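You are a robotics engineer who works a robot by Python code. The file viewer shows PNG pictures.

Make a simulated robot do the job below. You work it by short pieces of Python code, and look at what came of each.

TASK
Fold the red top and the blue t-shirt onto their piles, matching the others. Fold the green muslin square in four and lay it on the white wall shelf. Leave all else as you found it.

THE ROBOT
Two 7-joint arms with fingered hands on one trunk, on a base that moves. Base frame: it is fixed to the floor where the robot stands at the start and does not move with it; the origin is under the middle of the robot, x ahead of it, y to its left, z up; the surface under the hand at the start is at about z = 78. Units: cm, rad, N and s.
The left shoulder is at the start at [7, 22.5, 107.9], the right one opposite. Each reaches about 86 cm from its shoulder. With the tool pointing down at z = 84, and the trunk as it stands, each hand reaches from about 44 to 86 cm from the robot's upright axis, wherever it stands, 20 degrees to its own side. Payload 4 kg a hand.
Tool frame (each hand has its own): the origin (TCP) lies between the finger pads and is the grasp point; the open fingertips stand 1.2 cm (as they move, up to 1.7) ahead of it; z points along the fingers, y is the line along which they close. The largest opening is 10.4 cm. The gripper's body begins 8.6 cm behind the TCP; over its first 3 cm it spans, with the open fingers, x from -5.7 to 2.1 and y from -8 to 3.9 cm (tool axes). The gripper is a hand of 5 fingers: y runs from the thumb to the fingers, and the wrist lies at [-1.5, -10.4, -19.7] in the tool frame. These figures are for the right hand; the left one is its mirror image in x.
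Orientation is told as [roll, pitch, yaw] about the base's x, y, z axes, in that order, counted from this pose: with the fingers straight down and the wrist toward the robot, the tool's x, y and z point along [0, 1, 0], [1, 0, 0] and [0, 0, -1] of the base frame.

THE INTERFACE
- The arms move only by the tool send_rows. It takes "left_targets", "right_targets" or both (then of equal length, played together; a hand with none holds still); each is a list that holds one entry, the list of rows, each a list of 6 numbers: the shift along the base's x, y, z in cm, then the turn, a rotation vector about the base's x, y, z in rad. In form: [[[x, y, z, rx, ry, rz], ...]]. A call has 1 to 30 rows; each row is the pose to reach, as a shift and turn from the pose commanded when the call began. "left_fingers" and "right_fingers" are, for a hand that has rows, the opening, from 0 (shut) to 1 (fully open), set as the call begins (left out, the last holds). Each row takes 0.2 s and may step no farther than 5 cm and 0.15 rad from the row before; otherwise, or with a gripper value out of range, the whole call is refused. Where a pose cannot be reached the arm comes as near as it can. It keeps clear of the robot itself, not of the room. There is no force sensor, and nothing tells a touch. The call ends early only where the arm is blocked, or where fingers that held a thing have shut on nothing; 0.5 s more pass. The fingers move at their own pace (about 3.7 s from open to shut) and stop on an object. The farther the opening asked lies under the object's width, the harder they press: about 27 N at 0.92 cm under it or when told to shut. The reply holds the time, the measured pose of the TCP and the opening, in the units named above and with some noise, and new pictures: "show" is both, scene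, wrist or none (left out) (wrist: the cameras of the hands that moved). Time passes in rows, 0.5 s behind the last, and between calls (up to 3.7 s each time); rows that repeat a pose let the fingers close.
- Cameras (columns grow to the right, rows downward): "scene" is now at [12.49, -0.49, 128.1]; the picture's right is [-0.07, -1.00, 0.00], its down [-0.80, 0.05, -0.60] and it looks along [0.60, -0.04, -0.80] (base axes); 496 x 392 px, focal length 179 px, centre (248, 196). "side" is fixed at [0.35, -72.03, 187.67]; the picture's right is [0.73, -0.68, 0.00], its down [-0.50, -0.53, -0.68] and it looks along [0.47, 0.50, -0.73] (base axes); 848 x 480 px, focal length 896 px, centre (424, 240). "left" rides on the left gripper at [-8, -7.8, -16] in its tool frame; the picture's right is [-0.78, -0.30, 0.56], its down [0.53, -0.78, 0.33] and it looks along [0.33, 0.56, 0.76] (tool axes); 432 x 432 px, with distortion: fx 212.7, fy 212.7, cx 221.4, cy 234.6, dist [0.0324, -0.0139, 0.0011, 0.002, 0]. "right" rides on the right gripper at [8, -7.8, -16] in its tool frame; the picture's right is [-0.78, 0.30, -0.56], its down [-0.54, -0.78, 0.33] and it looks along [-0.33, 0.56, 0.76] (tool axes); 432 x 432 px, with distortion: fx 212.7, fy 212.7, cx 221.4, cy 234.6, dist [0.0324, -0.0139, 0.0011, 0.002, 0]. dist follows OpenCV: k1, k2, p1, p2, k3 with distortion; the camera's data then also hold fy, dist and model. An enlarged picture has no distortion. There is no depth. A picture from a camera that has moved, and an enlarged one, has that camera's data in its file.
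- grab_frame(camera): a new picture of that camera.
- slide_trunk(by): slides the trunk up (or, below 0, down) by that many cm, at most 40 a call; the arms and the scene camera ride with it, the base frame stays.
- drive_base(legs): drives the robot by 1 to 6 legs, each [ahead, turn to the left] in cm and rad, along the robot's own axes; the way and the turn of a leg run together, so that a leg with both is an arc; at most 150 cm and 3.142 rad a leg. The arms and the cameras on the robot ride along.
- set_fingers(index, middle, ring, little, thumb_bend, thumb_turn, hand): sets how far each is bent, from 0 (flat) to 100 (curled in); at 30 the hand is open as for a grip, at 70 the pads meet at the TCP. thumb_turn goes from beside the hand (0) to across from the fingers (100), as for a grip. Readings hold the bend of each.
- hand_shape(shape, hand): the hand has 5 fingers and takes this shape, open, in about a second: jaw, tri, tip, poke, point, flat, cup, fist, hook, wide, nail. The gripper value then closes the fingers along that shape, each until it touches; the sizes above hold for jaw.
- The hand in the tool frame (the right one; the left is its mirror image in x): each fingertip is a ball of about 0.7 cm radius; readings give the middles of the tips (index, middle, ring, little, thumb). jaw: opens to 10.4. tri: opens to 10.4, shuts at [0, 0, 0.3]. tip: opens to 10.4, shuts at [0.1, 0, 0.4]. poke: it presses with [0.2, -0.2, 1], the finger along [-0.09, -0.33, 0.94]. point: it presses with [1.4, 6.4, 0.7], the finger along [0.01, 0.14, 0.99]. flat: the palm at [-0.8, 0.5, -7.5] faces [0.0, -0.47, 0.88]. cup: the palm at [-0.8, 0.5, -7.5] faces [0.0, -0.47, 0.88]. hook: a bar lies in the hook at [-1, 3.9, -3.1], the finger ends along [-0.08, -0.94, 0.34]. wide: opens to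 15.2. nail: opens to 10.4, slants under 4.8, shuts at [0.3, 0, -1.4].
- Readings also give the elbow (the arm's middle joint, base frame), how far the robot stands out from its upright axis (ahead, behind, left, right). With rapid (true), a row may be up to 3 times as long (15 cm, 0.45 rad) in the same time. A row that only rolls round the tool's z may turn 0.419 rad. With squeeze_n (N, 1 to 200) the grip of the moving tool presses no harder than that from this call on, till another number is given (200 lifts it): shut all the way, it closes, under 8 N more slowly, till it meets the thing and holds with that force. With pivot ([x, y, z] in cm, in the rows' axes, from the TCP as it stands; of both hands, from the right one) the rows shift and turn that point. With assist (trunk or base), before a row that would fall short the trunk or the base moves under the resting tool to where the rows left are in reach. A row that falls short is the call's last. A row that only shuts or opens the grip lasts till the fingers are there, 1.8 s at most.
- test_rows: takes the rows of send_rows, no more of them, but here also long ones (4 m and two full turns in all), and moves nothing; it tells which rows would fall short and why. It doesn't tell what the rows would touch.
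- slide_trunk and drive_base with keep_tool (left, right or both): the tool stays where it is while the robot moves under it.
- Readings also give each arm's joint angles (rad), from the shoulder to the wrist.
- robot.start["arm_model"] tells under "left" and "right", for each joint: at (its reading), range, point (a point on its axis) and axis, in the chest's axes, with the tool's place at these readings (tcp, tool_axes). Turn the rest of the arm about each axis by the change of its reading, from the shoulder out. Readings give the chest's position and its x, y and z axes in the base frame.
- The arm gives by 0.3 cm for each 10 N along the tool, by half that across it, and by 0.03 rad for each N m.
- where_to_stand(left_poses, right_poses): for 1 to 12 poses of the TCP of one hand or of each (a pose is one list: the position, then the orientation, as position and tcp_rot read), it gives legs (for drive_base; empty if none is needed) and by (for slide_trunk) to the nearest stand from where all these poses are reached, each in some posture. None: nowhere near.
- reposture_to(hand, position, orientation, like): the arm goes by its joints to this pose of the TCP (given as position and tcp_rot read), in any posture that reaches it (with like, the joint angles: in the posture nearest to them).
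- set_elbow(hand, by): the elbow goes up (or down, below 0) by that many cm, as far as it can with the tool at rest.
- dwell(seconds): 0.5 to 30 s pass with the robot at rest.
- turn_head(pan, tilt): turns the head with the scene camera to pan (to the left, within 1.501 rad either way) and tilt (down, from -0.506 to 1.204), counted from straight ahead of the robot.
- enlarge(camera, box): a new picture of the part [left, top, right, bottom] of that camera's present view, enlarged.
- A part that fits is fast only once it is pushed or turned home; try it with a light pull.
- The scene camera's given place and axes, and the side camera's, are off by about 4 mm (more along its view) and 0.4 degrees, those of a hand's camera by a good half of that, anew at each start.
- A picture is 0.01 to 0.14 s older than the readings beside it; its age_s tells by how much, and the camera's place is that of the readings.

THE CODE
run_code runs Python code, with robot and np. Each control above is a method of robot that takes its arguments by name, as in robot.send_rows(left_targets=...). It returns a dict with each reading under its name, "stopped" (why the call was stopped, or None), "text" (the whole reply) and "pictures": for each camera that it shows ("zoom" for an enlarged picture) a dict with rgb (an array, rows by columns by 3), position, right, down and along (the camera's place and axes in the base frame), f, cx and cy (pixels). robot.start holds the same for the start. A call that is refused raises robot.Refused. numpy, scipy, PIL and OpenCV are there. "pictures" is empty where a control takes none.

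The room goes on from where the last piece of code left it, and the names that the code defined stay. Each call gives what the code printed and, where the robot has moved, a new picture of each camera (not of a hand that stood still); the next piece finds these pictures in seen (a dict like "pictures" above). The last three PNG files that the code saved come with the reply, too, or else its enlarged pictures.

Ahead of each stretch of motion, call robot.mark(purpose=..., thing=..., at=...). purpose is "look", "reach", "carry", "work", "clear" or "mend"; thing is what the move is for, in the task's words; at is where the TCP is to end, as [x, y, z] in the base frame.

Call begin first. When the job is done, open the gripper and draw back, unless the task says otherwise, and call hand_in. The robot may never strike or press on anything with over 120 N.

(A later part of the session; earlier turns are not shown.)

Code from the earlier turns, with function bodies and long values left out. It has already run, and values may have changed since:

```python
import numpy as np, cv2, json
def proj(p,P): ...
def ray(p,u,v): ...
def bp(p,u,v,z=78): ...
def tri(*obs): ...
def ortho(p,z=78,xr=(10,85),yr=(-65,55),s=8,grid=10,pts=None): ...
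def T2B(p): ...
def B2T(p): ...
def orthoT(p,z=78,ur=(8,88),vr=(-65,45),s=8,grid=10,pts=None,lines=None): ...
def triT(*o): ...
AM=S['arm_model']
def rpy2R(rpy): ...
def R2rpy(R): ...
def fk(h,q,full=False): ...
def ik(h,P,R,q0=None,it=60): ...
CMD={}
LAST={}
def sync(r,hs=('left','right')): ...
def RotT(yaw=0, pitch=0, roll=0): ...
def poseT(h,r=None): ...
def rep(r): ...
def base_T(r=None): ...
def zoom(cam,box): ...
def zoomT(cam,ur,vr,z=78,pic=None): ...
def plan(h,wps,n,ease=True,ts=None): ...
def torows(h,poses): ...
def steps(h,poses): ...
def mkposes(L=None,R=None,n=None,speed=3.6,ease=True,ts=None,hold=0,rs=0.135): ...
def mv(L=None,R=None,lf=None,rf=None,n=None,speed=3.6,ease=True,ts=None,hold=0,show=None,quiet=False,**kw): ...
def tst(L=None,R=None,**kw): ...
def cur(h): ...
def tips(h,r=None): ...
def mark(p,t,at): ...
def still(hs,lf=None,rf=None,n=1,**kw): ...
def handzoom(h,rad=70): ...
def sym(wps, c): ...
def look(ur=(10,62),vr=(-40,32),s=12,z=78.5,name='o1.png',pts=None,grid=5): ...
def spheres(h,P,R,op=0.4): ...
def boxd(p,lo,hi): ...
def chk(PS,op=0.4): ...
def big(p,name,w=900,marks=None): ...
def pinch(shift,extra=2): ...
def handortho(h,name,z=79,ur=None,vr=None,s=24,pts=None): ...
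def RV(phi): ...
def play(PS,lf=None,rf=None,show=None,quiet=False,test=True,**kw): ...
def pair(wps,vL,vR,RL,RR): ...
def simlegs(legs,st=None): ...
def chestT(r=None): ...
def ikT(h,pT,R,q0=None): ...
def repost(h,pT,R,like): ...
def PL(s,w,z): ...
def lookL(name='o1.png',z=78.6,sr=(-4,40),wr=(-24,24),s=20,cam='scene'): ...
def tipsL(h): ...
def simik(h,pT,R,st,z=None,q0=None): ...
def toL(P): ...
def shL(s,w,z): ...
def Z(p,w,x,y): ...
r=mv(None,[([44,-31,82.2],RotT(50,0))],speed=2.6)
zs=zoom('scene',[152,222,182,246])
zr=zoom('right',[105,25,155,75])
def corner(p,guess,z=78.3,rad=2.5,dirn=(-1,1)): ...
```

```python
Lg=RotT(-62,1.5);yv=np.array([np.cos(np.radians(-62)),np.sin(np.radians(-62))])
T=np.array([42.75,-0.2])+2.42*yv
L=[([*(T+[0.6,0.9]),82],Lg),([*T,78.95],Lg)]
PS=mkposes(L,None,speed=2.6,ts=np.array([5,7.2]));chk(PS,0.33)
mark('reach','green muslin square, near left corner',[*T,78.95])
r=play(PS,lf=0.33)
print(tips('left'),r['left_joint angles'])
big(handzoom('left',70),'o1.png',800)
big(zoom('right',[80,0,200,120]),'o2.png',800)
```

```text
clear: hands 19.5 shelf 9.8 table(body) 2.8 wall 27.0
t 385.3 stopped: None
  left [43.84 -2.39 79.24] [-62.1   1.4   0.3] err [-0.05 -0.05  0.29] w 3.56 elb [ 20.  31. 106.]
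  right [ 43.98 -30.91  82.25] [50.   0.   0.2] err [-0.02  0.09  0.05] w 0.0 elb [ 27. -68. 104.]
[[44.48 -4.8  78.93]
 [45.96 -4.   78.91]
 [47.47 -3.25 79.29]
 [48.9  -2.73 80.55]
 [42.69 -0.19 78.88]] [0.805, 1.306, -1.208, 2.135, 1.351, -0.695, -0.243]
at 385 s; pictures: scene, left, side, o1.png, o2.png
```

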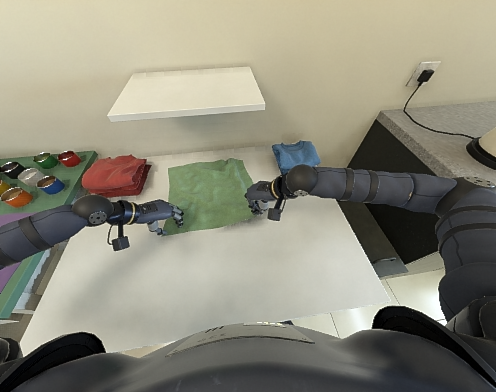

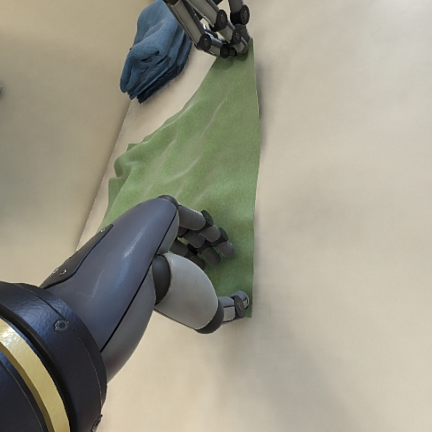

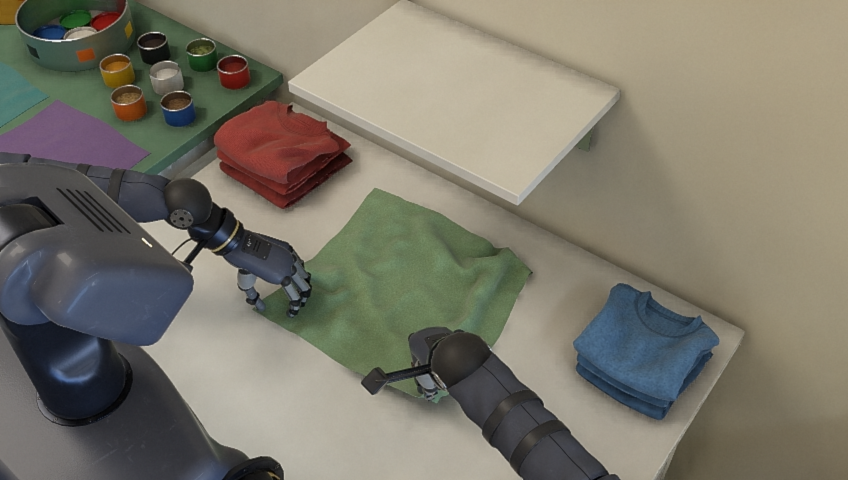

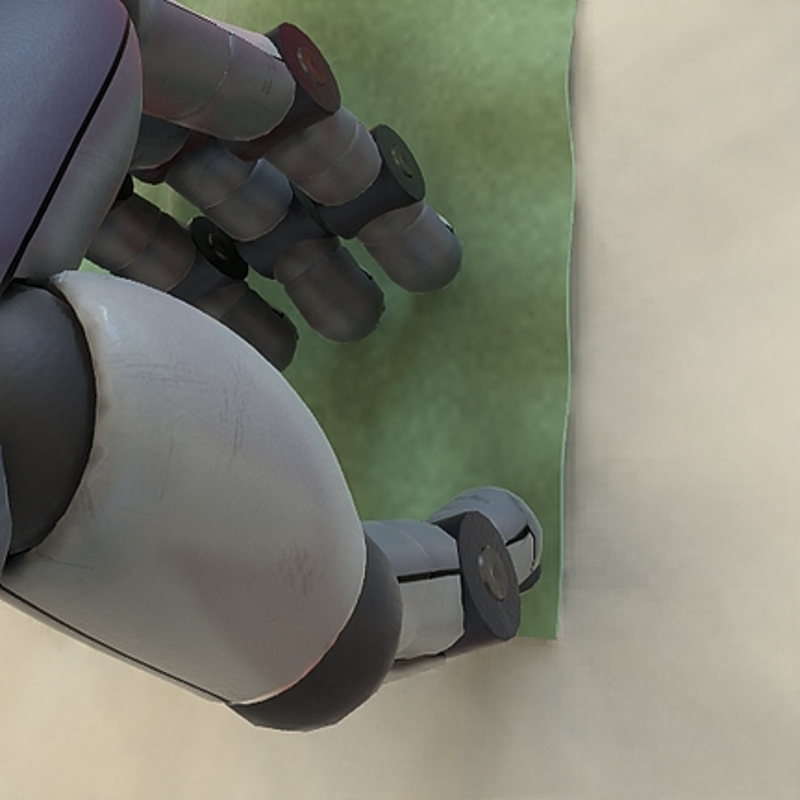

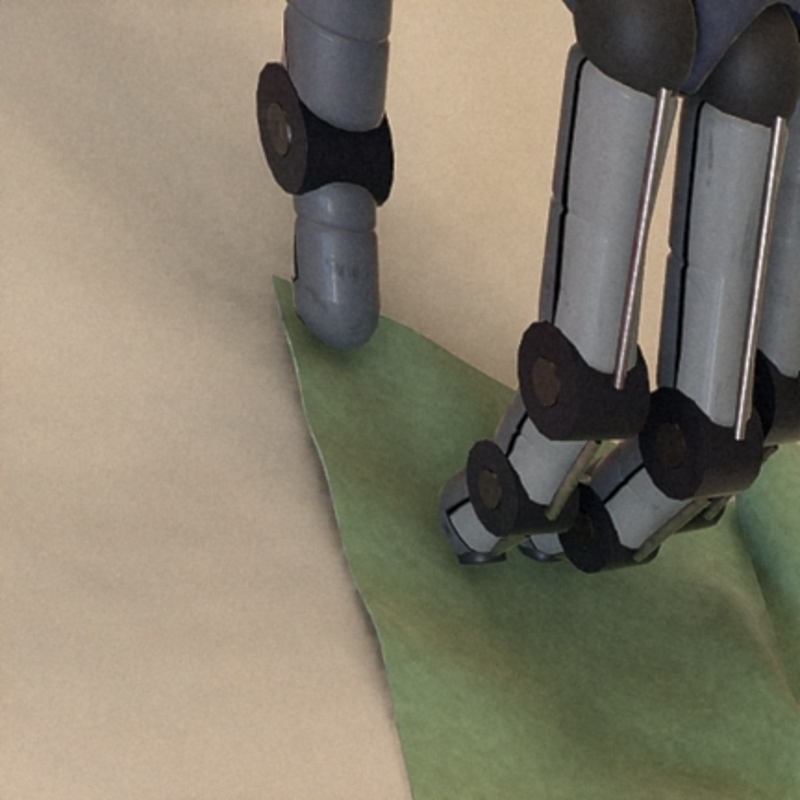

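```python
def slowpinch(shift,n=7,extra=1,sq=6):
    PS={h:[(CMD[h][0]+T2B(s)*min(1,(i+1)/n),CMD[h][1]) for i in range(n+extra)] for h,s in shift.items()}
    return play(PS,0 if 'left' in shift else None,0 if 'right' in shift else None,squeeze_n=sq)
r=slowpinch({'left':[0.4,-0.9,0]})
print(r['left_fingertips'],r['left_bend'])
big(handzoom('left',70),'o1.png',800)
big(zoom('right',[80,0,200,120]),'o2.png',800)
```

```text
t 387.4 stopped: None
  left [44.14 -3.27 79.35] [-62.1   1.4   0.3] err [-0.15 -0.03  0.4 ] w 0.0 elb [ 21.  30. 106.]
  right [ 43.92 -30.91  82.29] [50.   0.   0.2] err [-0.08  0.09  0.09] w 0.0 elb [ 26. -69. 104.]
[[-0.73, 0.19, 0.41], [1.1, -0.07, 0.55], [2.78, 0.01, 0.07], [4.34, 0.21, -1.18], [0.07, -0.92, 0.53]] [71.0, 71.0, 71.0, 72.0, 70.0, 100.0]
at 387 s; pictures: scene, left, side, o1.png, o2.png
```

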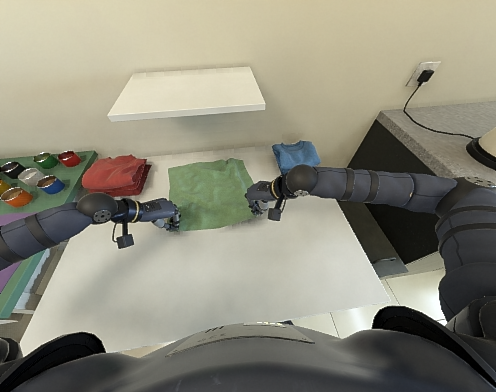

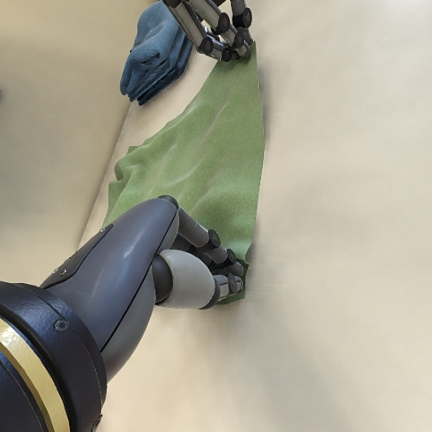

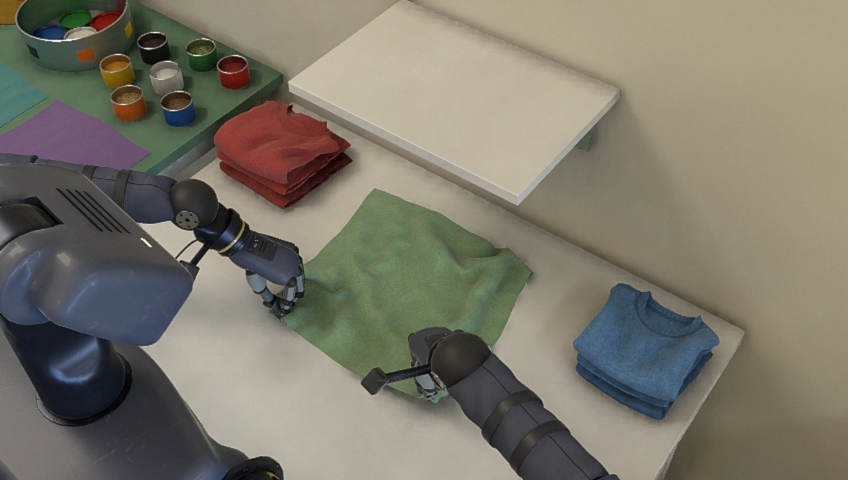

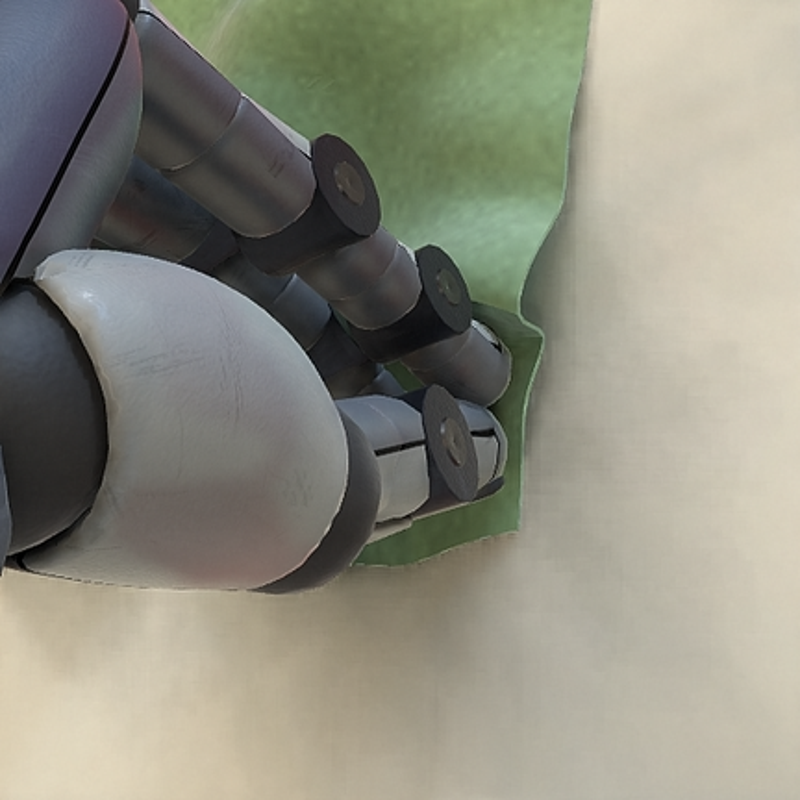

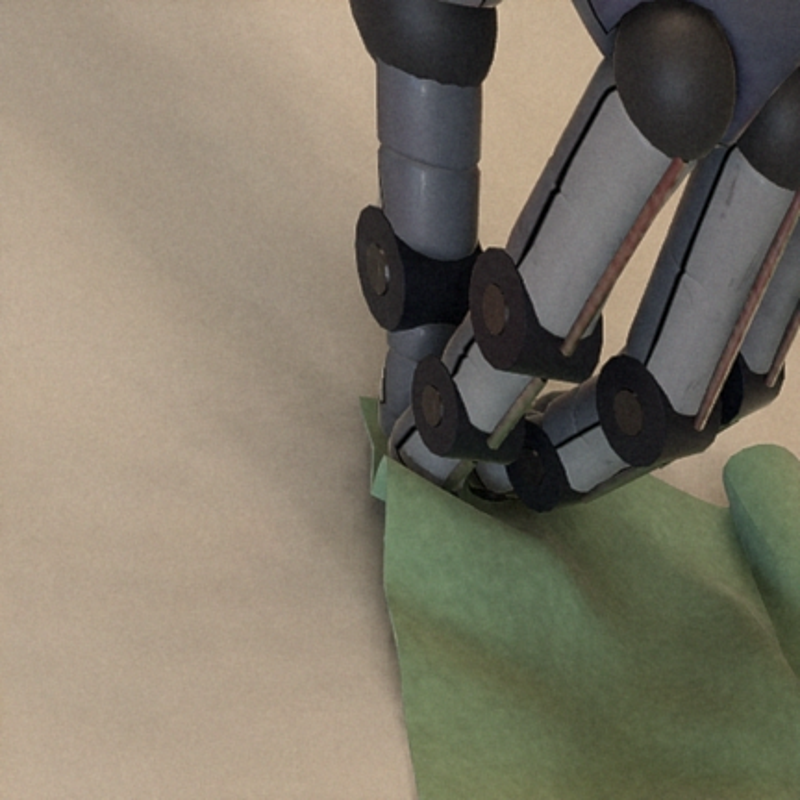

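```python
mark('work','green muslin square: spread',[43.5,-2.6,82.2])
r=mv([([43.8,-2.9,82.0],RotT(-60,0))],None,speed=1.3)
big(handzoom('left',80),'o1.png',800)
big(zoom('right',[80,0,200,120]),'o2.png',800)
```

```text
t 388.5 stopped: None
  left [43.67 -2.93 82.02] [-59.9   0.1   0. ] err [-0.13 -0.03  0.02] w 0.0 elb [ 21.  31. 107.]
  right [ 43.99 -30.91  82.27] [50.   0.   0.2] err [-0.01  0.09  0.07] w 0.0 elb [ 26. -69. 104.]
at 389 s; pictures: scene, left, side, o1.png, o2.png
```

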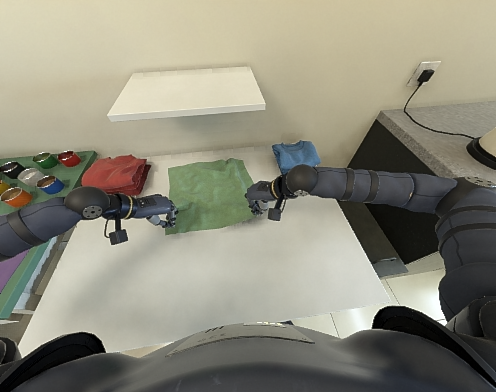

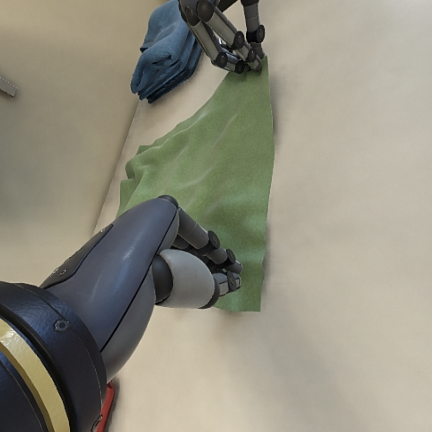

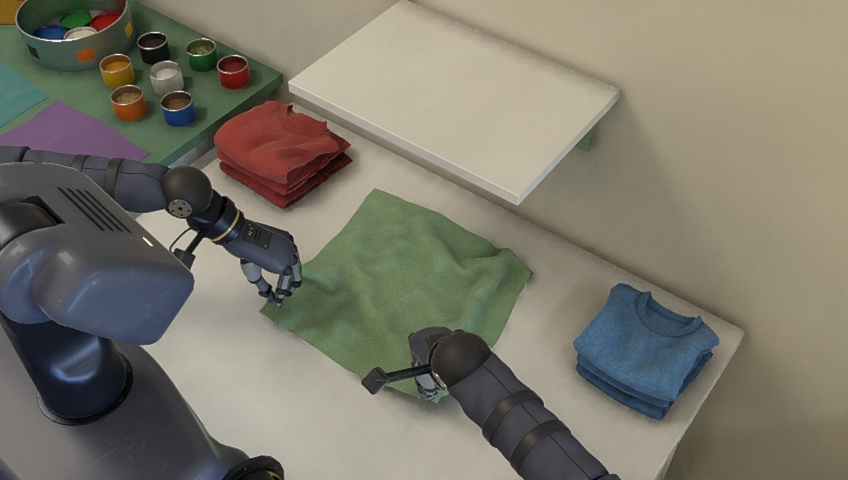

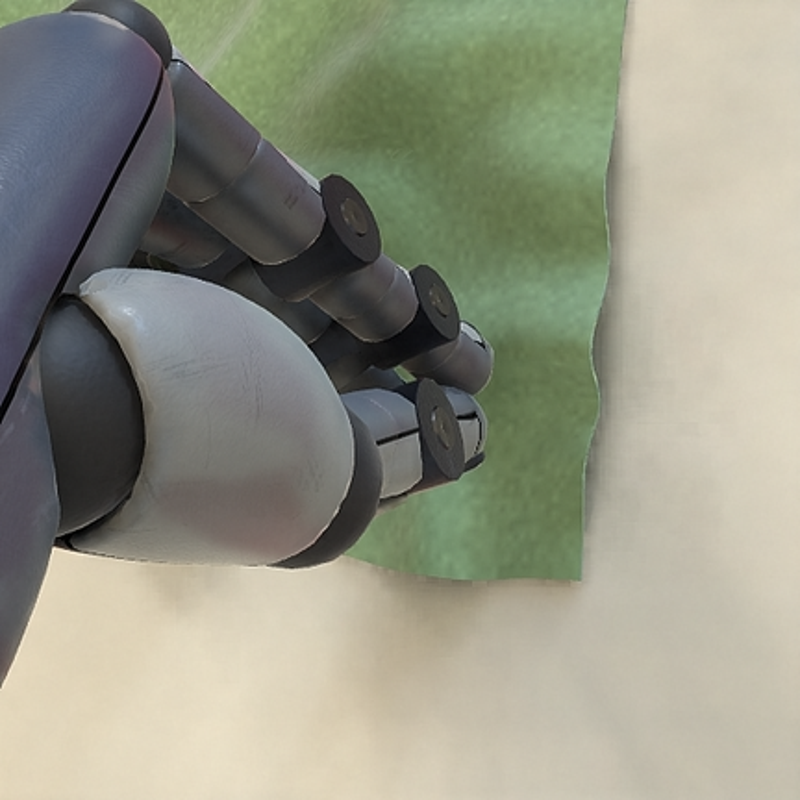

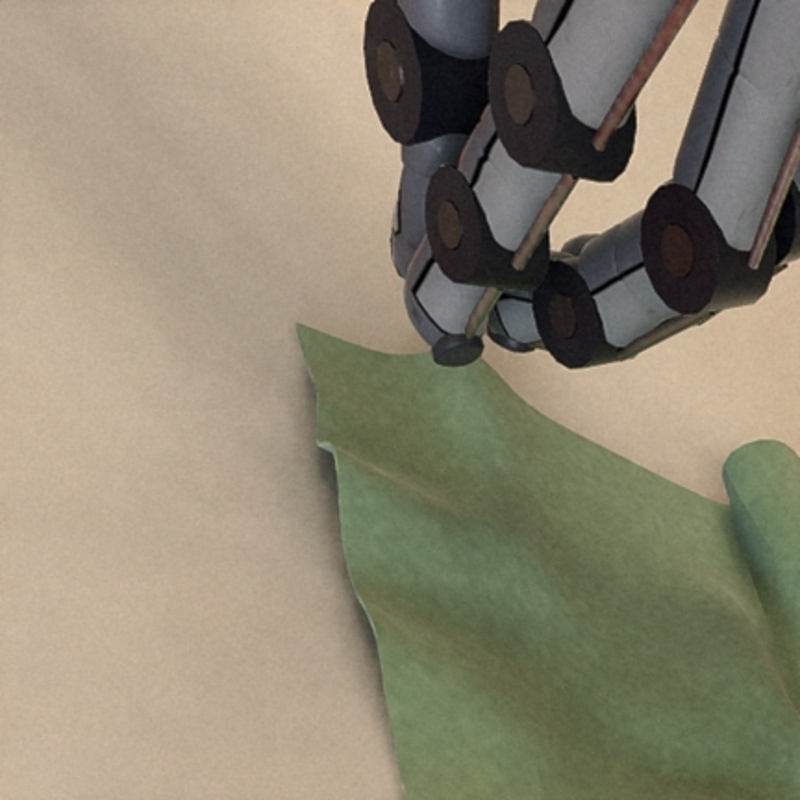

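```python
zl=handzoom('left',110);zs=zoom('scene',[152,215,190,246]);zr=zoom('right',[100,20,160,80])
print(corner(zl,(41.8,0),z=78.4),corner(zs,(41.8,0),z=78.4),corner(zr,(41.8,0),z=78.4))
orthoT(zs,z=78.5,ur=(38,52),vr=(-12,4),s=50,grid=1).save('o1.png')
```

```text
(np.float64(41.68), np.float64(-0.4)) (np.float64(41.85), np.float64(-0.17)) (np.float64(42.0), np.float64(-0.17))
at 391 s; pictures: o1.png
```

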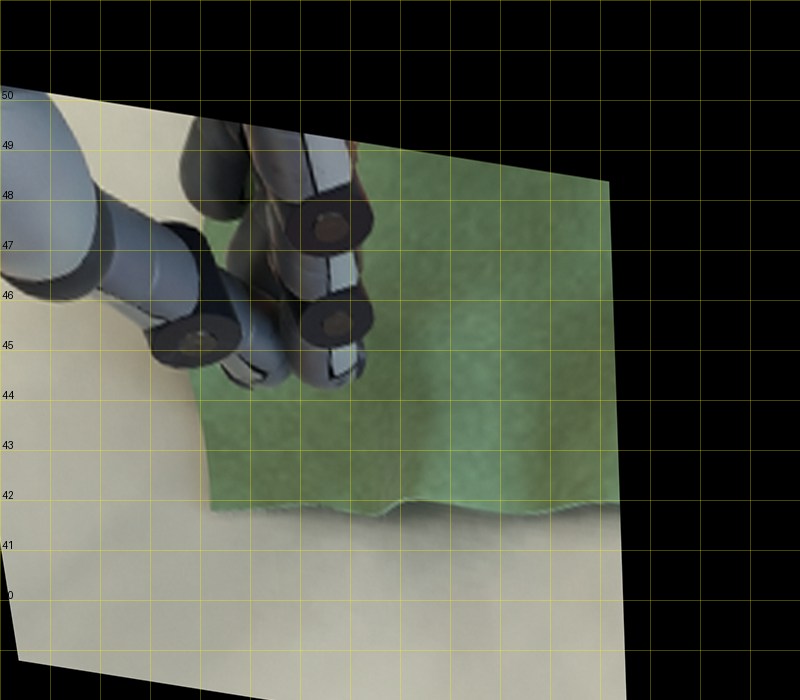

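```python
Lg=RotT(-74,0.3);yv=np.array([np.cos(np.radians(-74)),np.sin(np.radians(-74))])
T=np.array([42.9,-1.4])+2.42*yv
L=[([*T,80.6],Lg),([*T,78.75],Lg)]
PS=mkposes(L,None,n=8,ease=False,ts=np.array([5.5,8]));chk(PS,0.33)
mark('mend','green muslin square, near left corner',[*T,78.75])
r=play(PS,lf=0.33,squeeze_n=12)
print(tips('left'))
big(handzoom('left',70),'o1.png',800)
big(zoom('right',[80,0,200,120]),'o2.png',800)
```

```text
clear: hands 17.7 shelf 12.2 table(body) 2.6 wall 33.0
t 393.1 stopped: None
  left [43.49 -3.85 79.19] [-73.9   0.5   0.2] err [-0.08 -0.12  0.44] w 3.52 elb [ 22.  30. 105.]
  right [ 43.94 -30.93  82.27] [50.   0.1  0.2] err [-0.06  0.07  0.07] w 0.0 elb [ 26. -69. 104.]
[[43.51 -6.33 78.83]
 [45.2  -5.79 78.72]
 [46.88 -5.41 79.14]
 [48.33 -5.25 80.46]
 [42.74 -1.47 78.86]]
at 393 s; pictures: scene, left, side, o1.png, o2.png
```

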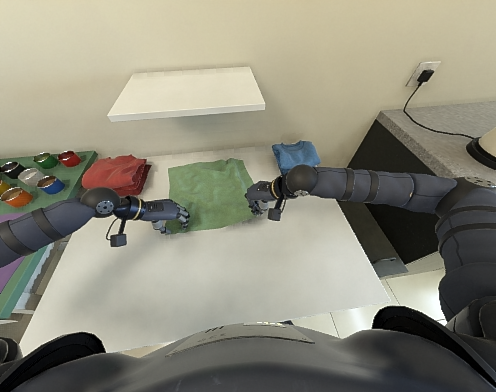

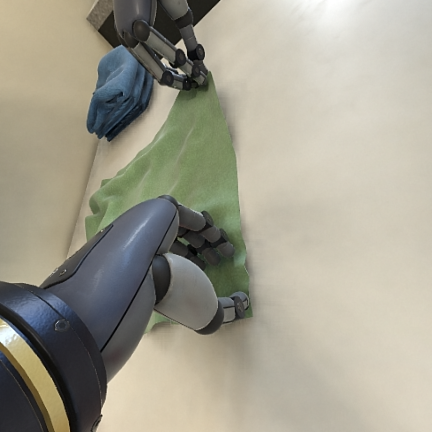

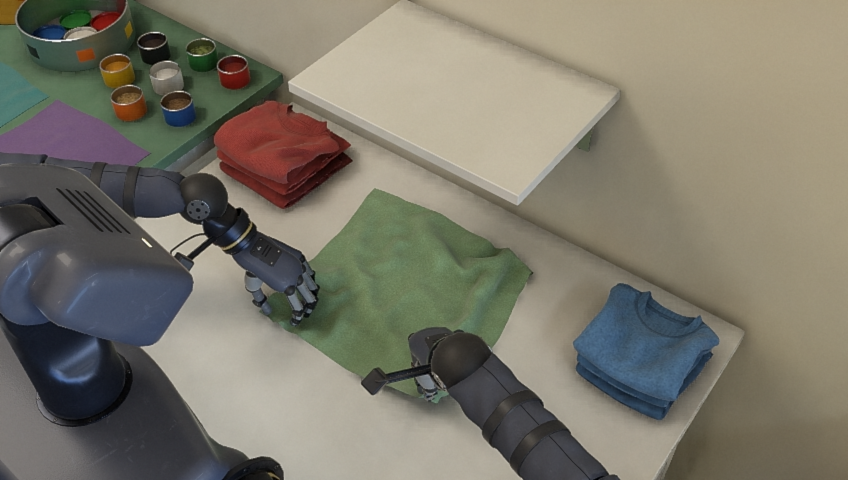

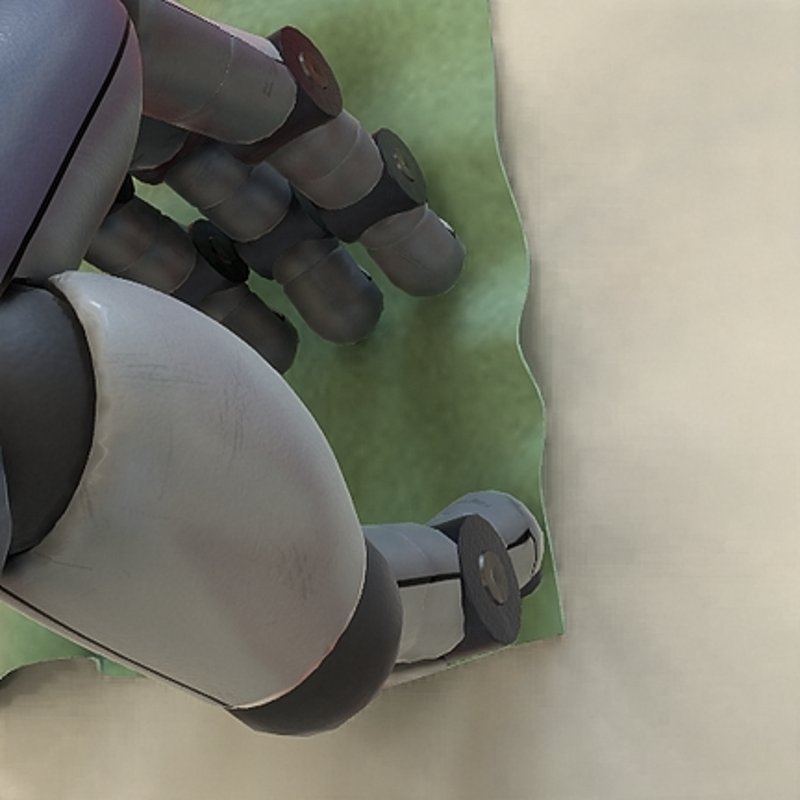

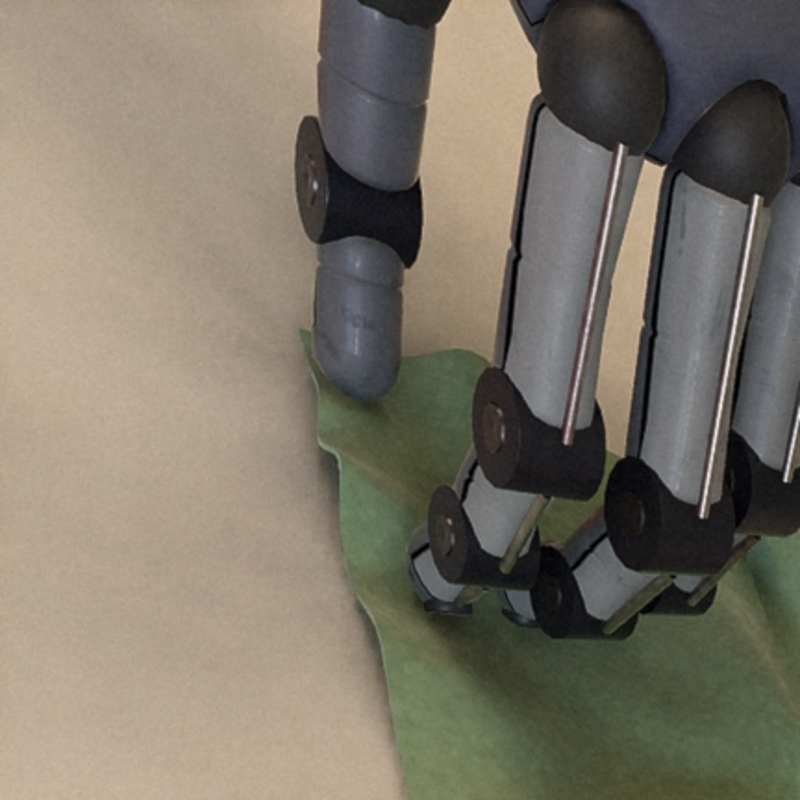

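```python
r=mv([(cur('left')+[0.1,-0.3,0],None)],None,lf=0.16,n=3,ease=False,squeeze_n=7)
print(tips('left'))
big(handzoom('left',70),'o1.png',800)
big(zoom('right',[80,0,200,120]),'o2.png',800)
```

```text
t 394.2 stopped: None
  left [43.58 -3.99 79.24] [-73.9  -0.    0.2] err [-0.09  0.04  0.49] w 2.09 elb [ 22.  30. 105.]
  right [ 43.91 -30.9   82.28] [50.   0.1  0.2] err [-0.09  0.1   0.08] w 0.0 elb [ 26. -69. 104.]
[[43.47 -5.68 78.83]
 [45.03 -5.14 78.84]
 [46.65 -4.72 79.14]
 [48.16 -4.5  80.51]
 [42.95 -1.8  78.76]]
at 394 s; pictures: scene, left, side, o1.png, o2.png
```

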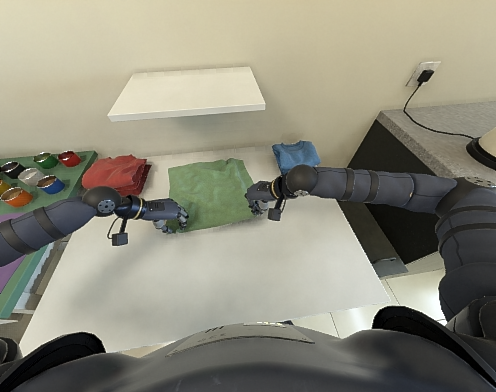

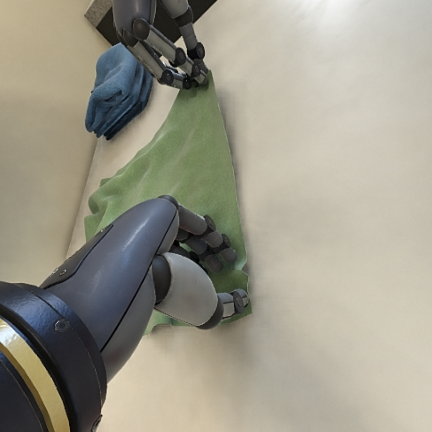

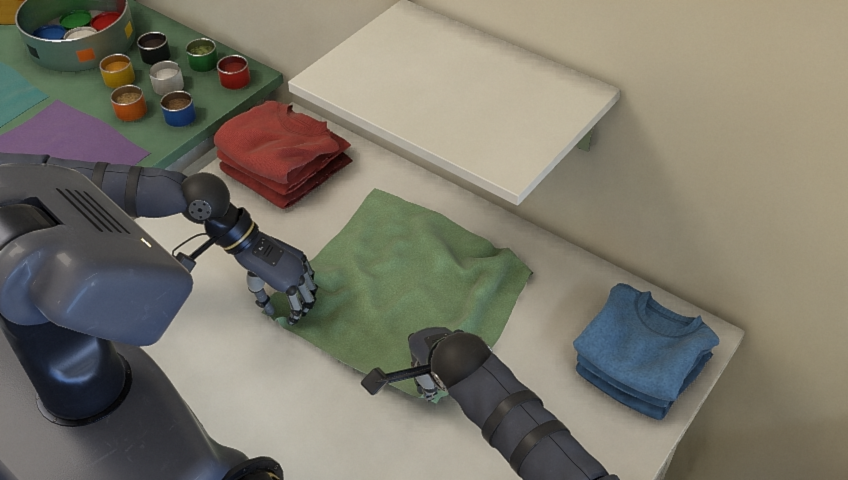

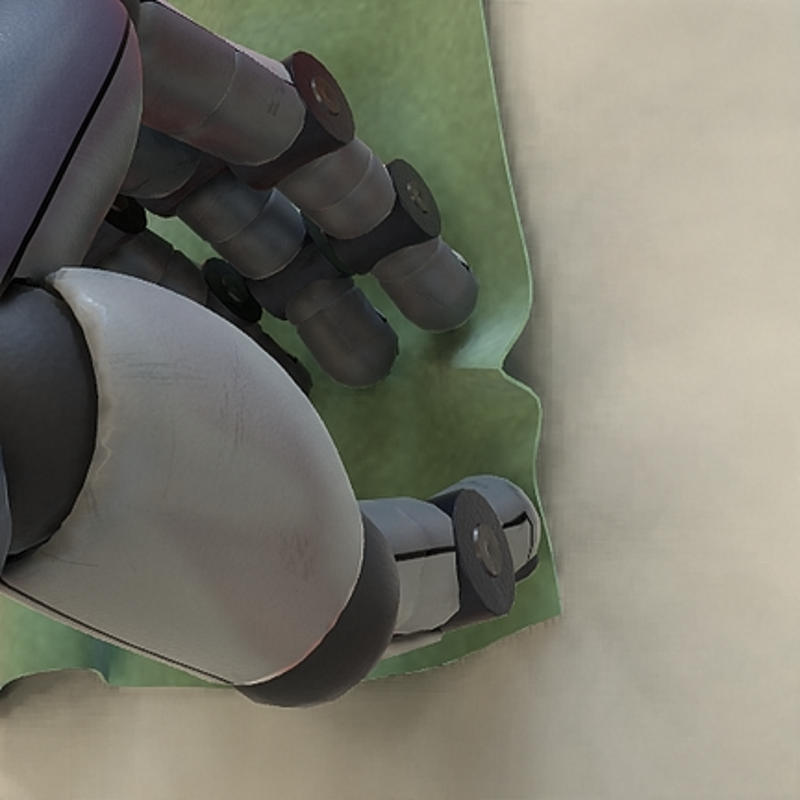

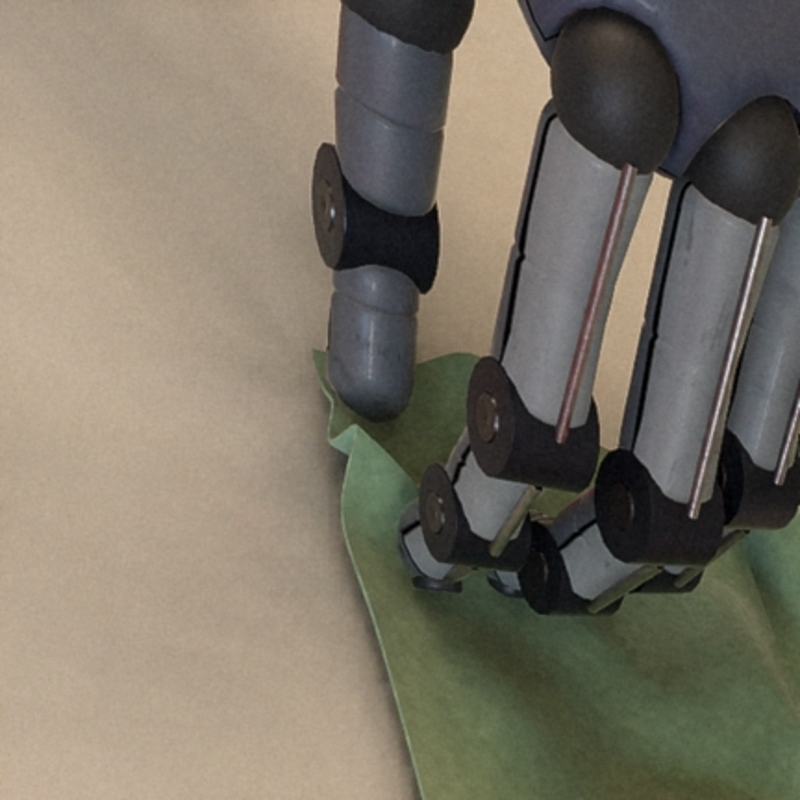

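```python
r=slowpinch({'left':[0.15,-0.6,0.1]},n=4,extra=1,sq=7)
print(r['left_fingertips'])
big(handzoom('left',70),'o3.png',700)
mark('work','green muslin square: spread',[43.2,-4.2,82.2])
r=mv([([43.4,-4.4,82.0],RotT(-70,0))],None,speed=1.3)
big(handzoom('left',80),'o1.png',800)
big(zoom('right',[80,0,200,120]),'o2.png',800)
```

```text
t 395.5 stopped: None
  left [43.74 -4.68 79.08] [-73.9   0.4   0.1] err [-0.08 -0.05  0.23] w 1.1 elb [ 23.  29. 104.]
  right [ 43.97 -30.91  82.27] [50.   0.   0.2] err [-0.03  0.09  0.07] w 0.0 elb [ 26. -69. 104.]
[[-0.46, 0.76, 0.21], [1.08, 0.77, 0.27], [2.79, 0.58, 0.09], [4.22, 0.85, -1.18], [-0.16, -0.8, 0.08]]
t 396.7 stopped: None
  left [43.3  -4.38 82.06] [-70.3  -0.1   0.3] err [-0.1   0.02  0.06] w 0.53 elb [ 22.  30. 106.]
  right [ 43.99 -30.91  82.26] [50.   0.   0.2] err [-0.01  0.09  0.06] w 0.0 elb [ 26. -69. 104.]
at 397 s; pictures: scene, left, side, o3.png, o1.png, o2.png
```

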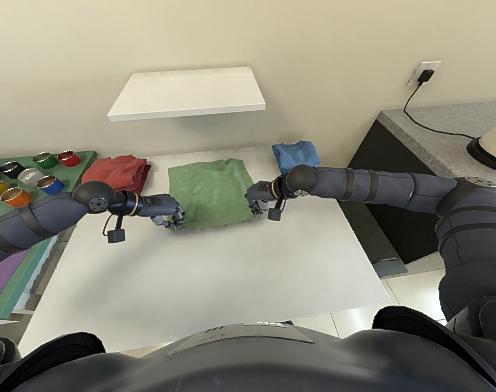

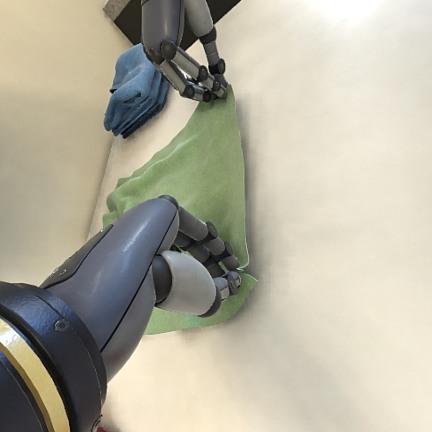

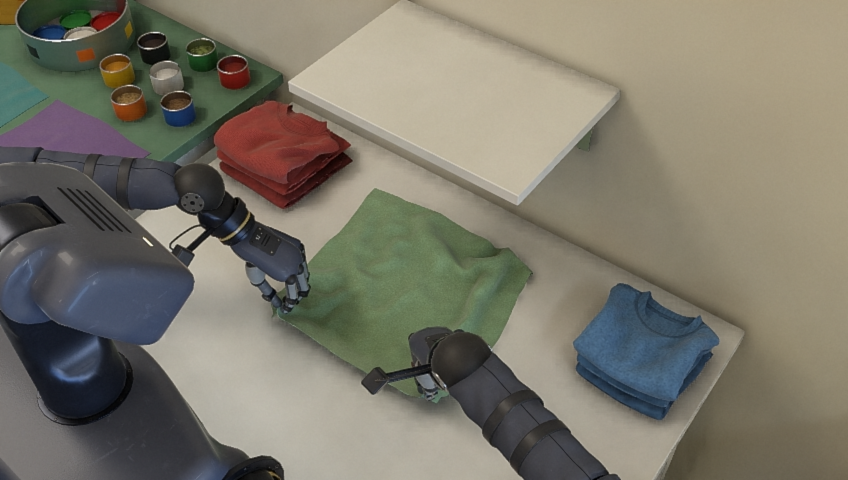

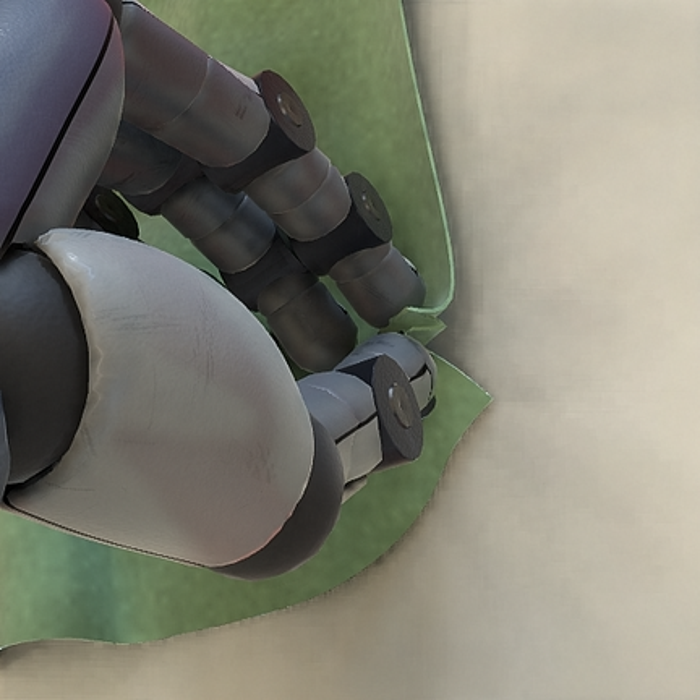

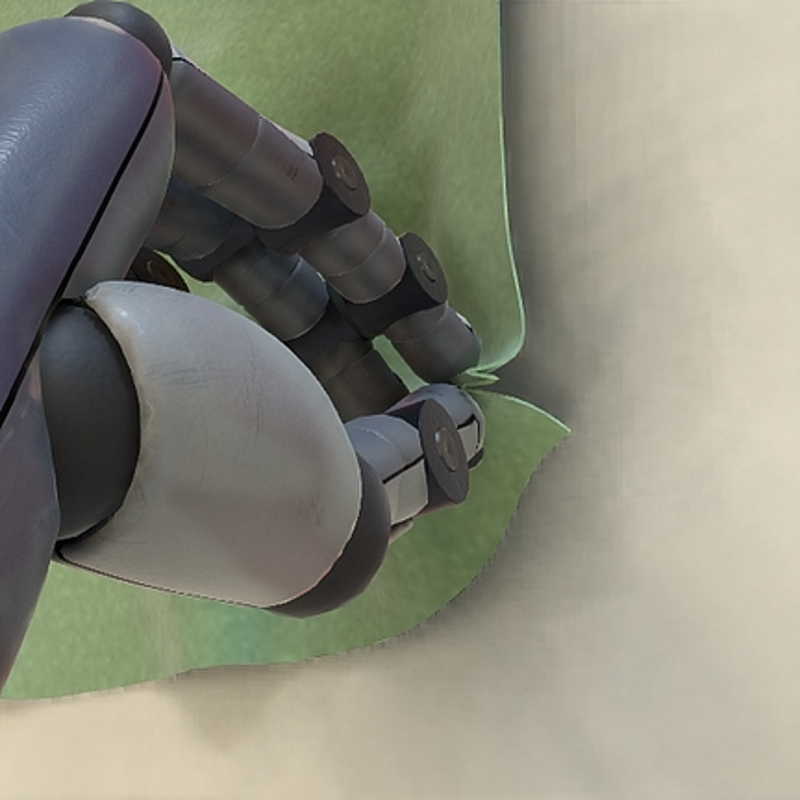

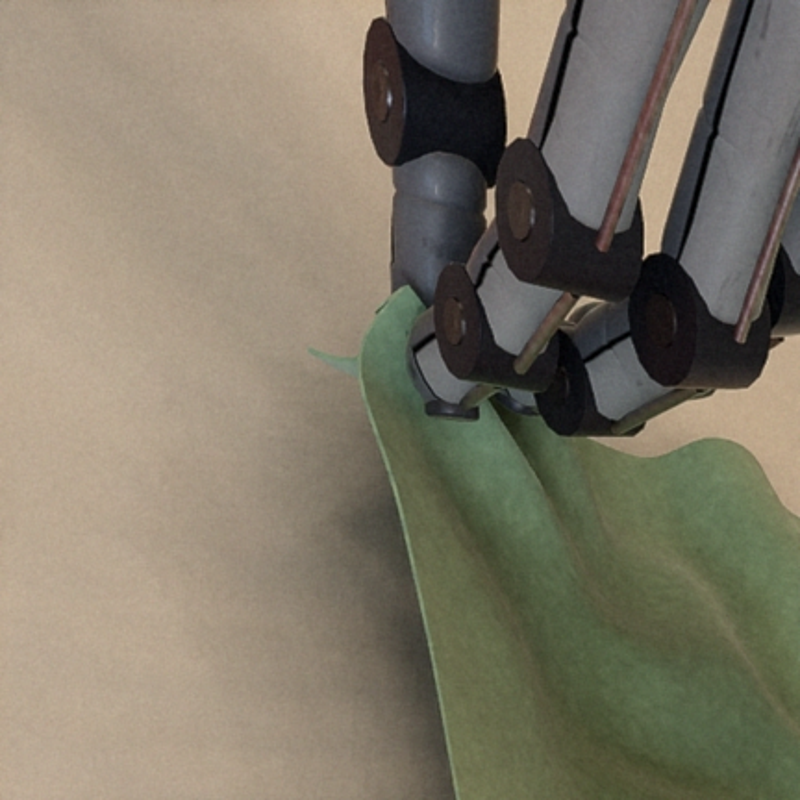

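```python
mark('work','green muslin square: spread',[28,-3,82])
r=robot.drive_base(legs=[[-15.5,0]]);sync(r);rep(r);print(base_T())
look(ur=(20,70),vr=(-42,12),s=18,z=78.6,name='o1.png')
big(zoom('side',[170,180,520,480]),'o2.png',1000)
```

```text
t 399.1 stopped: None
  left [27.87 -3.08 82.01] [-70.4  -0.1   0.2] err [ 0. -0.  0.] w 0.28 elb [  7.  31. 106.]
  right [ 28.52 -29.56  82.18] [49.9  0.2 -0.1] err [0. 0. 0.] w 0.0 elb [ 11. -67. 104.]
(array([-14.91, -20.25]), np.float64(-5.42), 112.82)
at 399 s; pictures: scene, right, left, side, o1.png, o2.png
```

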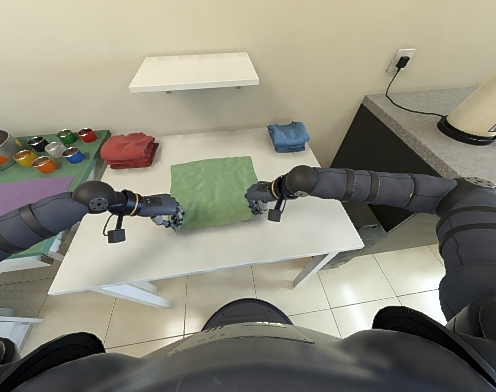

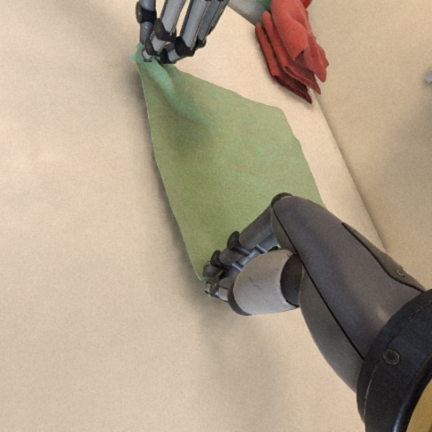

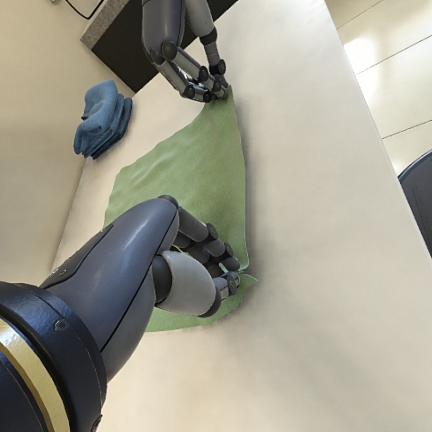

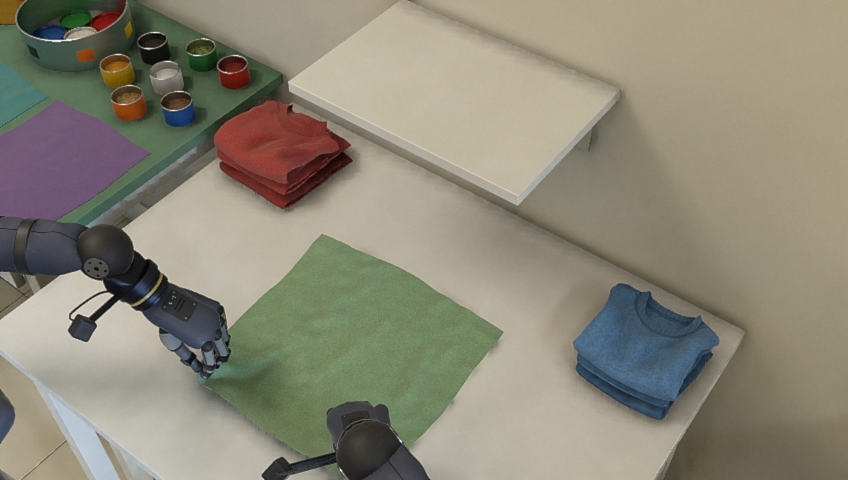

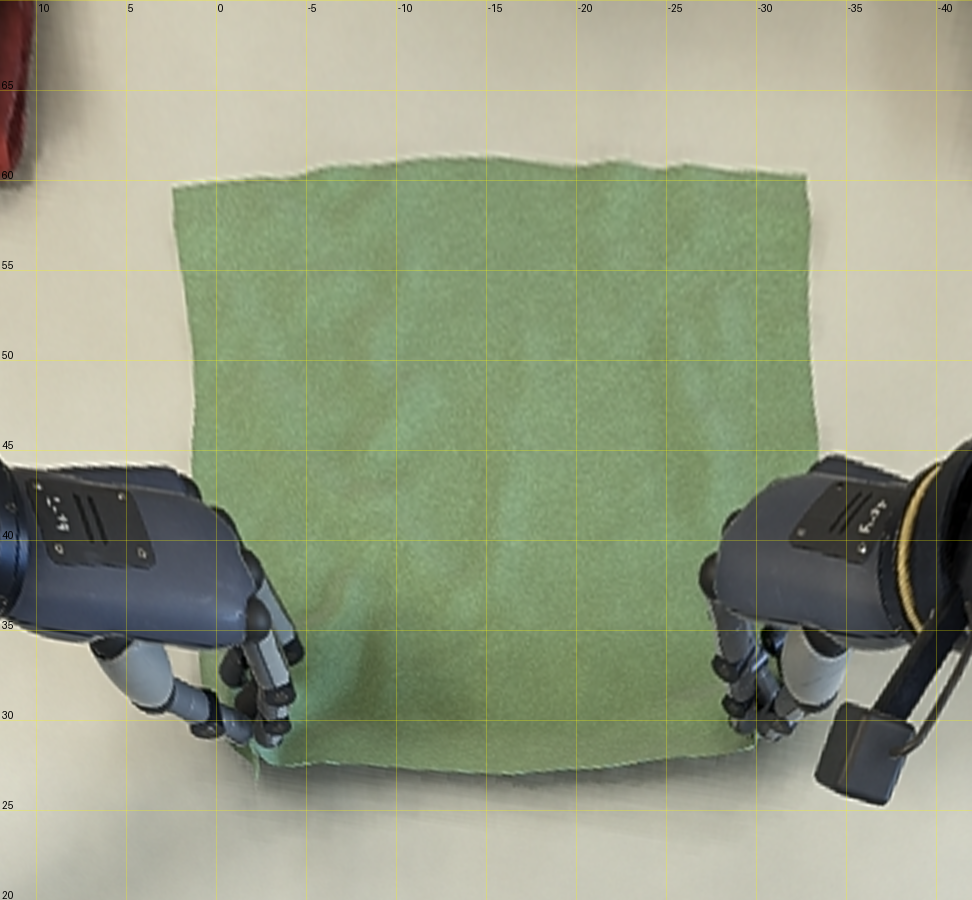

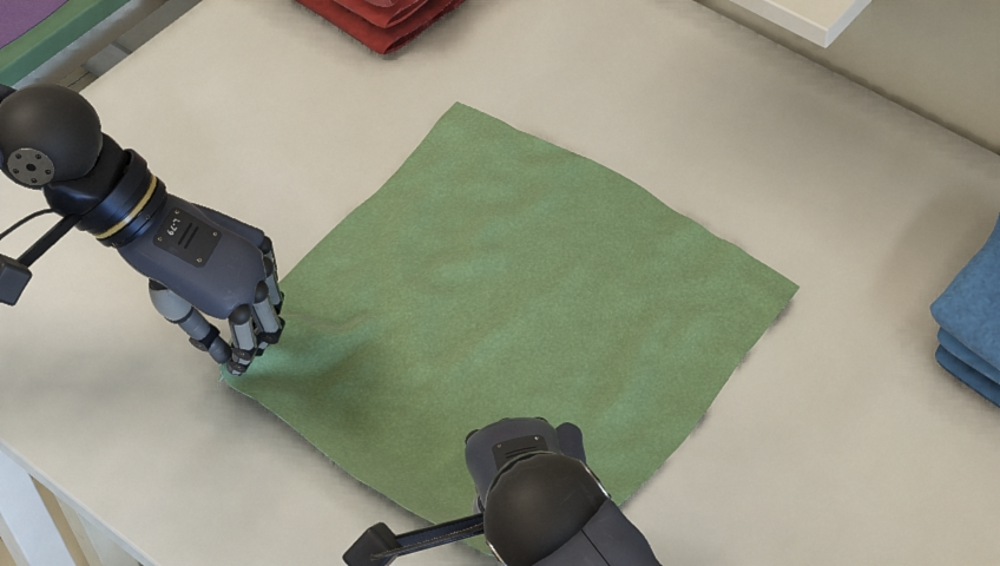

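```python
L=[([25.5,-2.8,86],RotT(-65,0)),([25.0,-2.4,93.5],RotT(-60,0))];R=[([26,-29.3,86],RotT(53,0)),([25.5,-28.9,93.5],RotT(56,0))]
PS=mkposes(L,R,speed=2.4);chk(PS,0);tst(L,R)
for h,w in (('left',L),('right',R)): print(ikT(h,*w[-1],LAST['r'][h+'_joint angles']))
for h,v,y in (('left',-2,-48),('right',-28.5,48)): print(ikT(h,[51.5,v,81],RV(22)@RotT(y,0),LAST['r'][h+'_joint angles']))
```

```text
clear: hands 17.4 shelf 26.4 table(body) 6.6 wall 49.0
4 rows: every row is in reach
(array([ 1.05,  1.4 , -1.  ,  2.38,  1.55, -1.03,  0.  ]), np.float64(0.0), array([  4.,  33., 110.]))
(array([ 1.43,  0.82, -1.4 ,  2.25,  1.3 , -1.08,  0.4 ]), np.float64(0.0), array([ 12., -68., 110.]))
(array([ 1.23,  0.53, -1.16,  0.79,  1.63, -1.32, -0.51]), np.float64(0.0), array([ 23.,  14., 104.]))
(array([ 1.38, -0.12, -1.43,  0.13,  1.85, -1.27, -0.7 ]), np.float64(0.017), array([ 23., -40., 107.]))
at 399 s; pictures: scene, side
```

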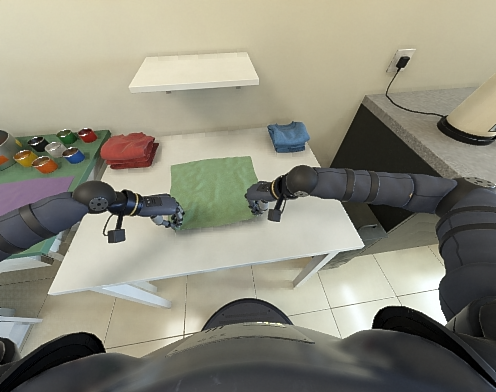

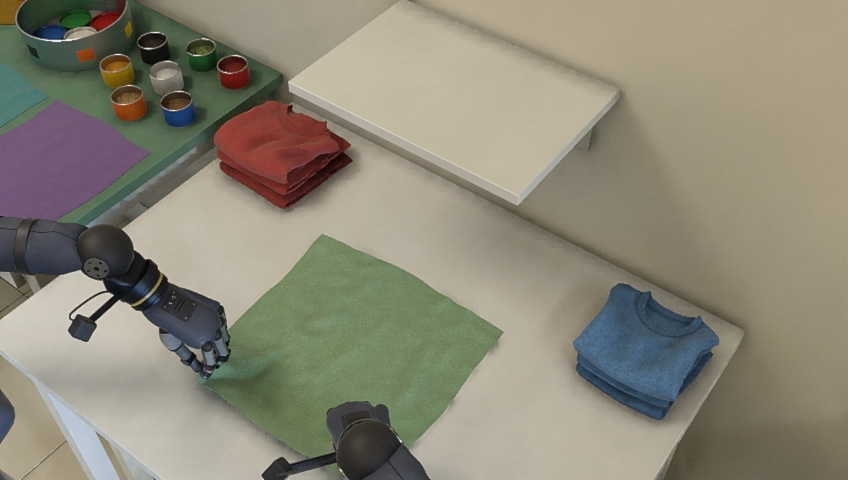

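```python
print(AM['left']['range'])
L=[([25.2,-2.8,86],RV(3)@RotT(-66,0)),([24.0,-2.4,95],RV(10)@RotT(-62,0))];R=[([25.7,-29.3,86],RV(3)@RotT(53,0)),([24.5,-28.9,95],RV(10)@RotT(57,0))]
PS=mkposes(L,R,speed=2.4);chk(PS,0)
mark('work','green muslin square: first fold',[50,-2,81])
r=play(PS)
look(ur=(20,62),vr=(-42,12),s=18,z=78.5,name='o1.png')
big(zoom('side',[130,200,520,480]),'o2.png',1000)
```

```text
[[-1.15192, 2.96706], [-0.40143, 2.56563], [-2.56563, 2.56563], [0.03491, 2.51327], [-2.86234, 2.86234], [-2.00713, 2.00713], [-3.00197, 3.00197]]
clear: hands 17.3 shelf 26.0 table(body) 6.5 wall 48.9
t 401.3 stopped: None
  left [23.97 -2.42 95.07] [-62.3  -4.5  -9. ] err [-0.03 -0.02  0.07] w 0.28 elb [  6.  32. 109.]
  right [ 24.44 -28.91  95.04] [57.3 -5.4  8.4] err [-0.06 -0.01  0.04] w 0.0 elb [ 13. -67. 110.]
at 401 s; pictures: scene, right, left, side, o1.png, o2.png
```

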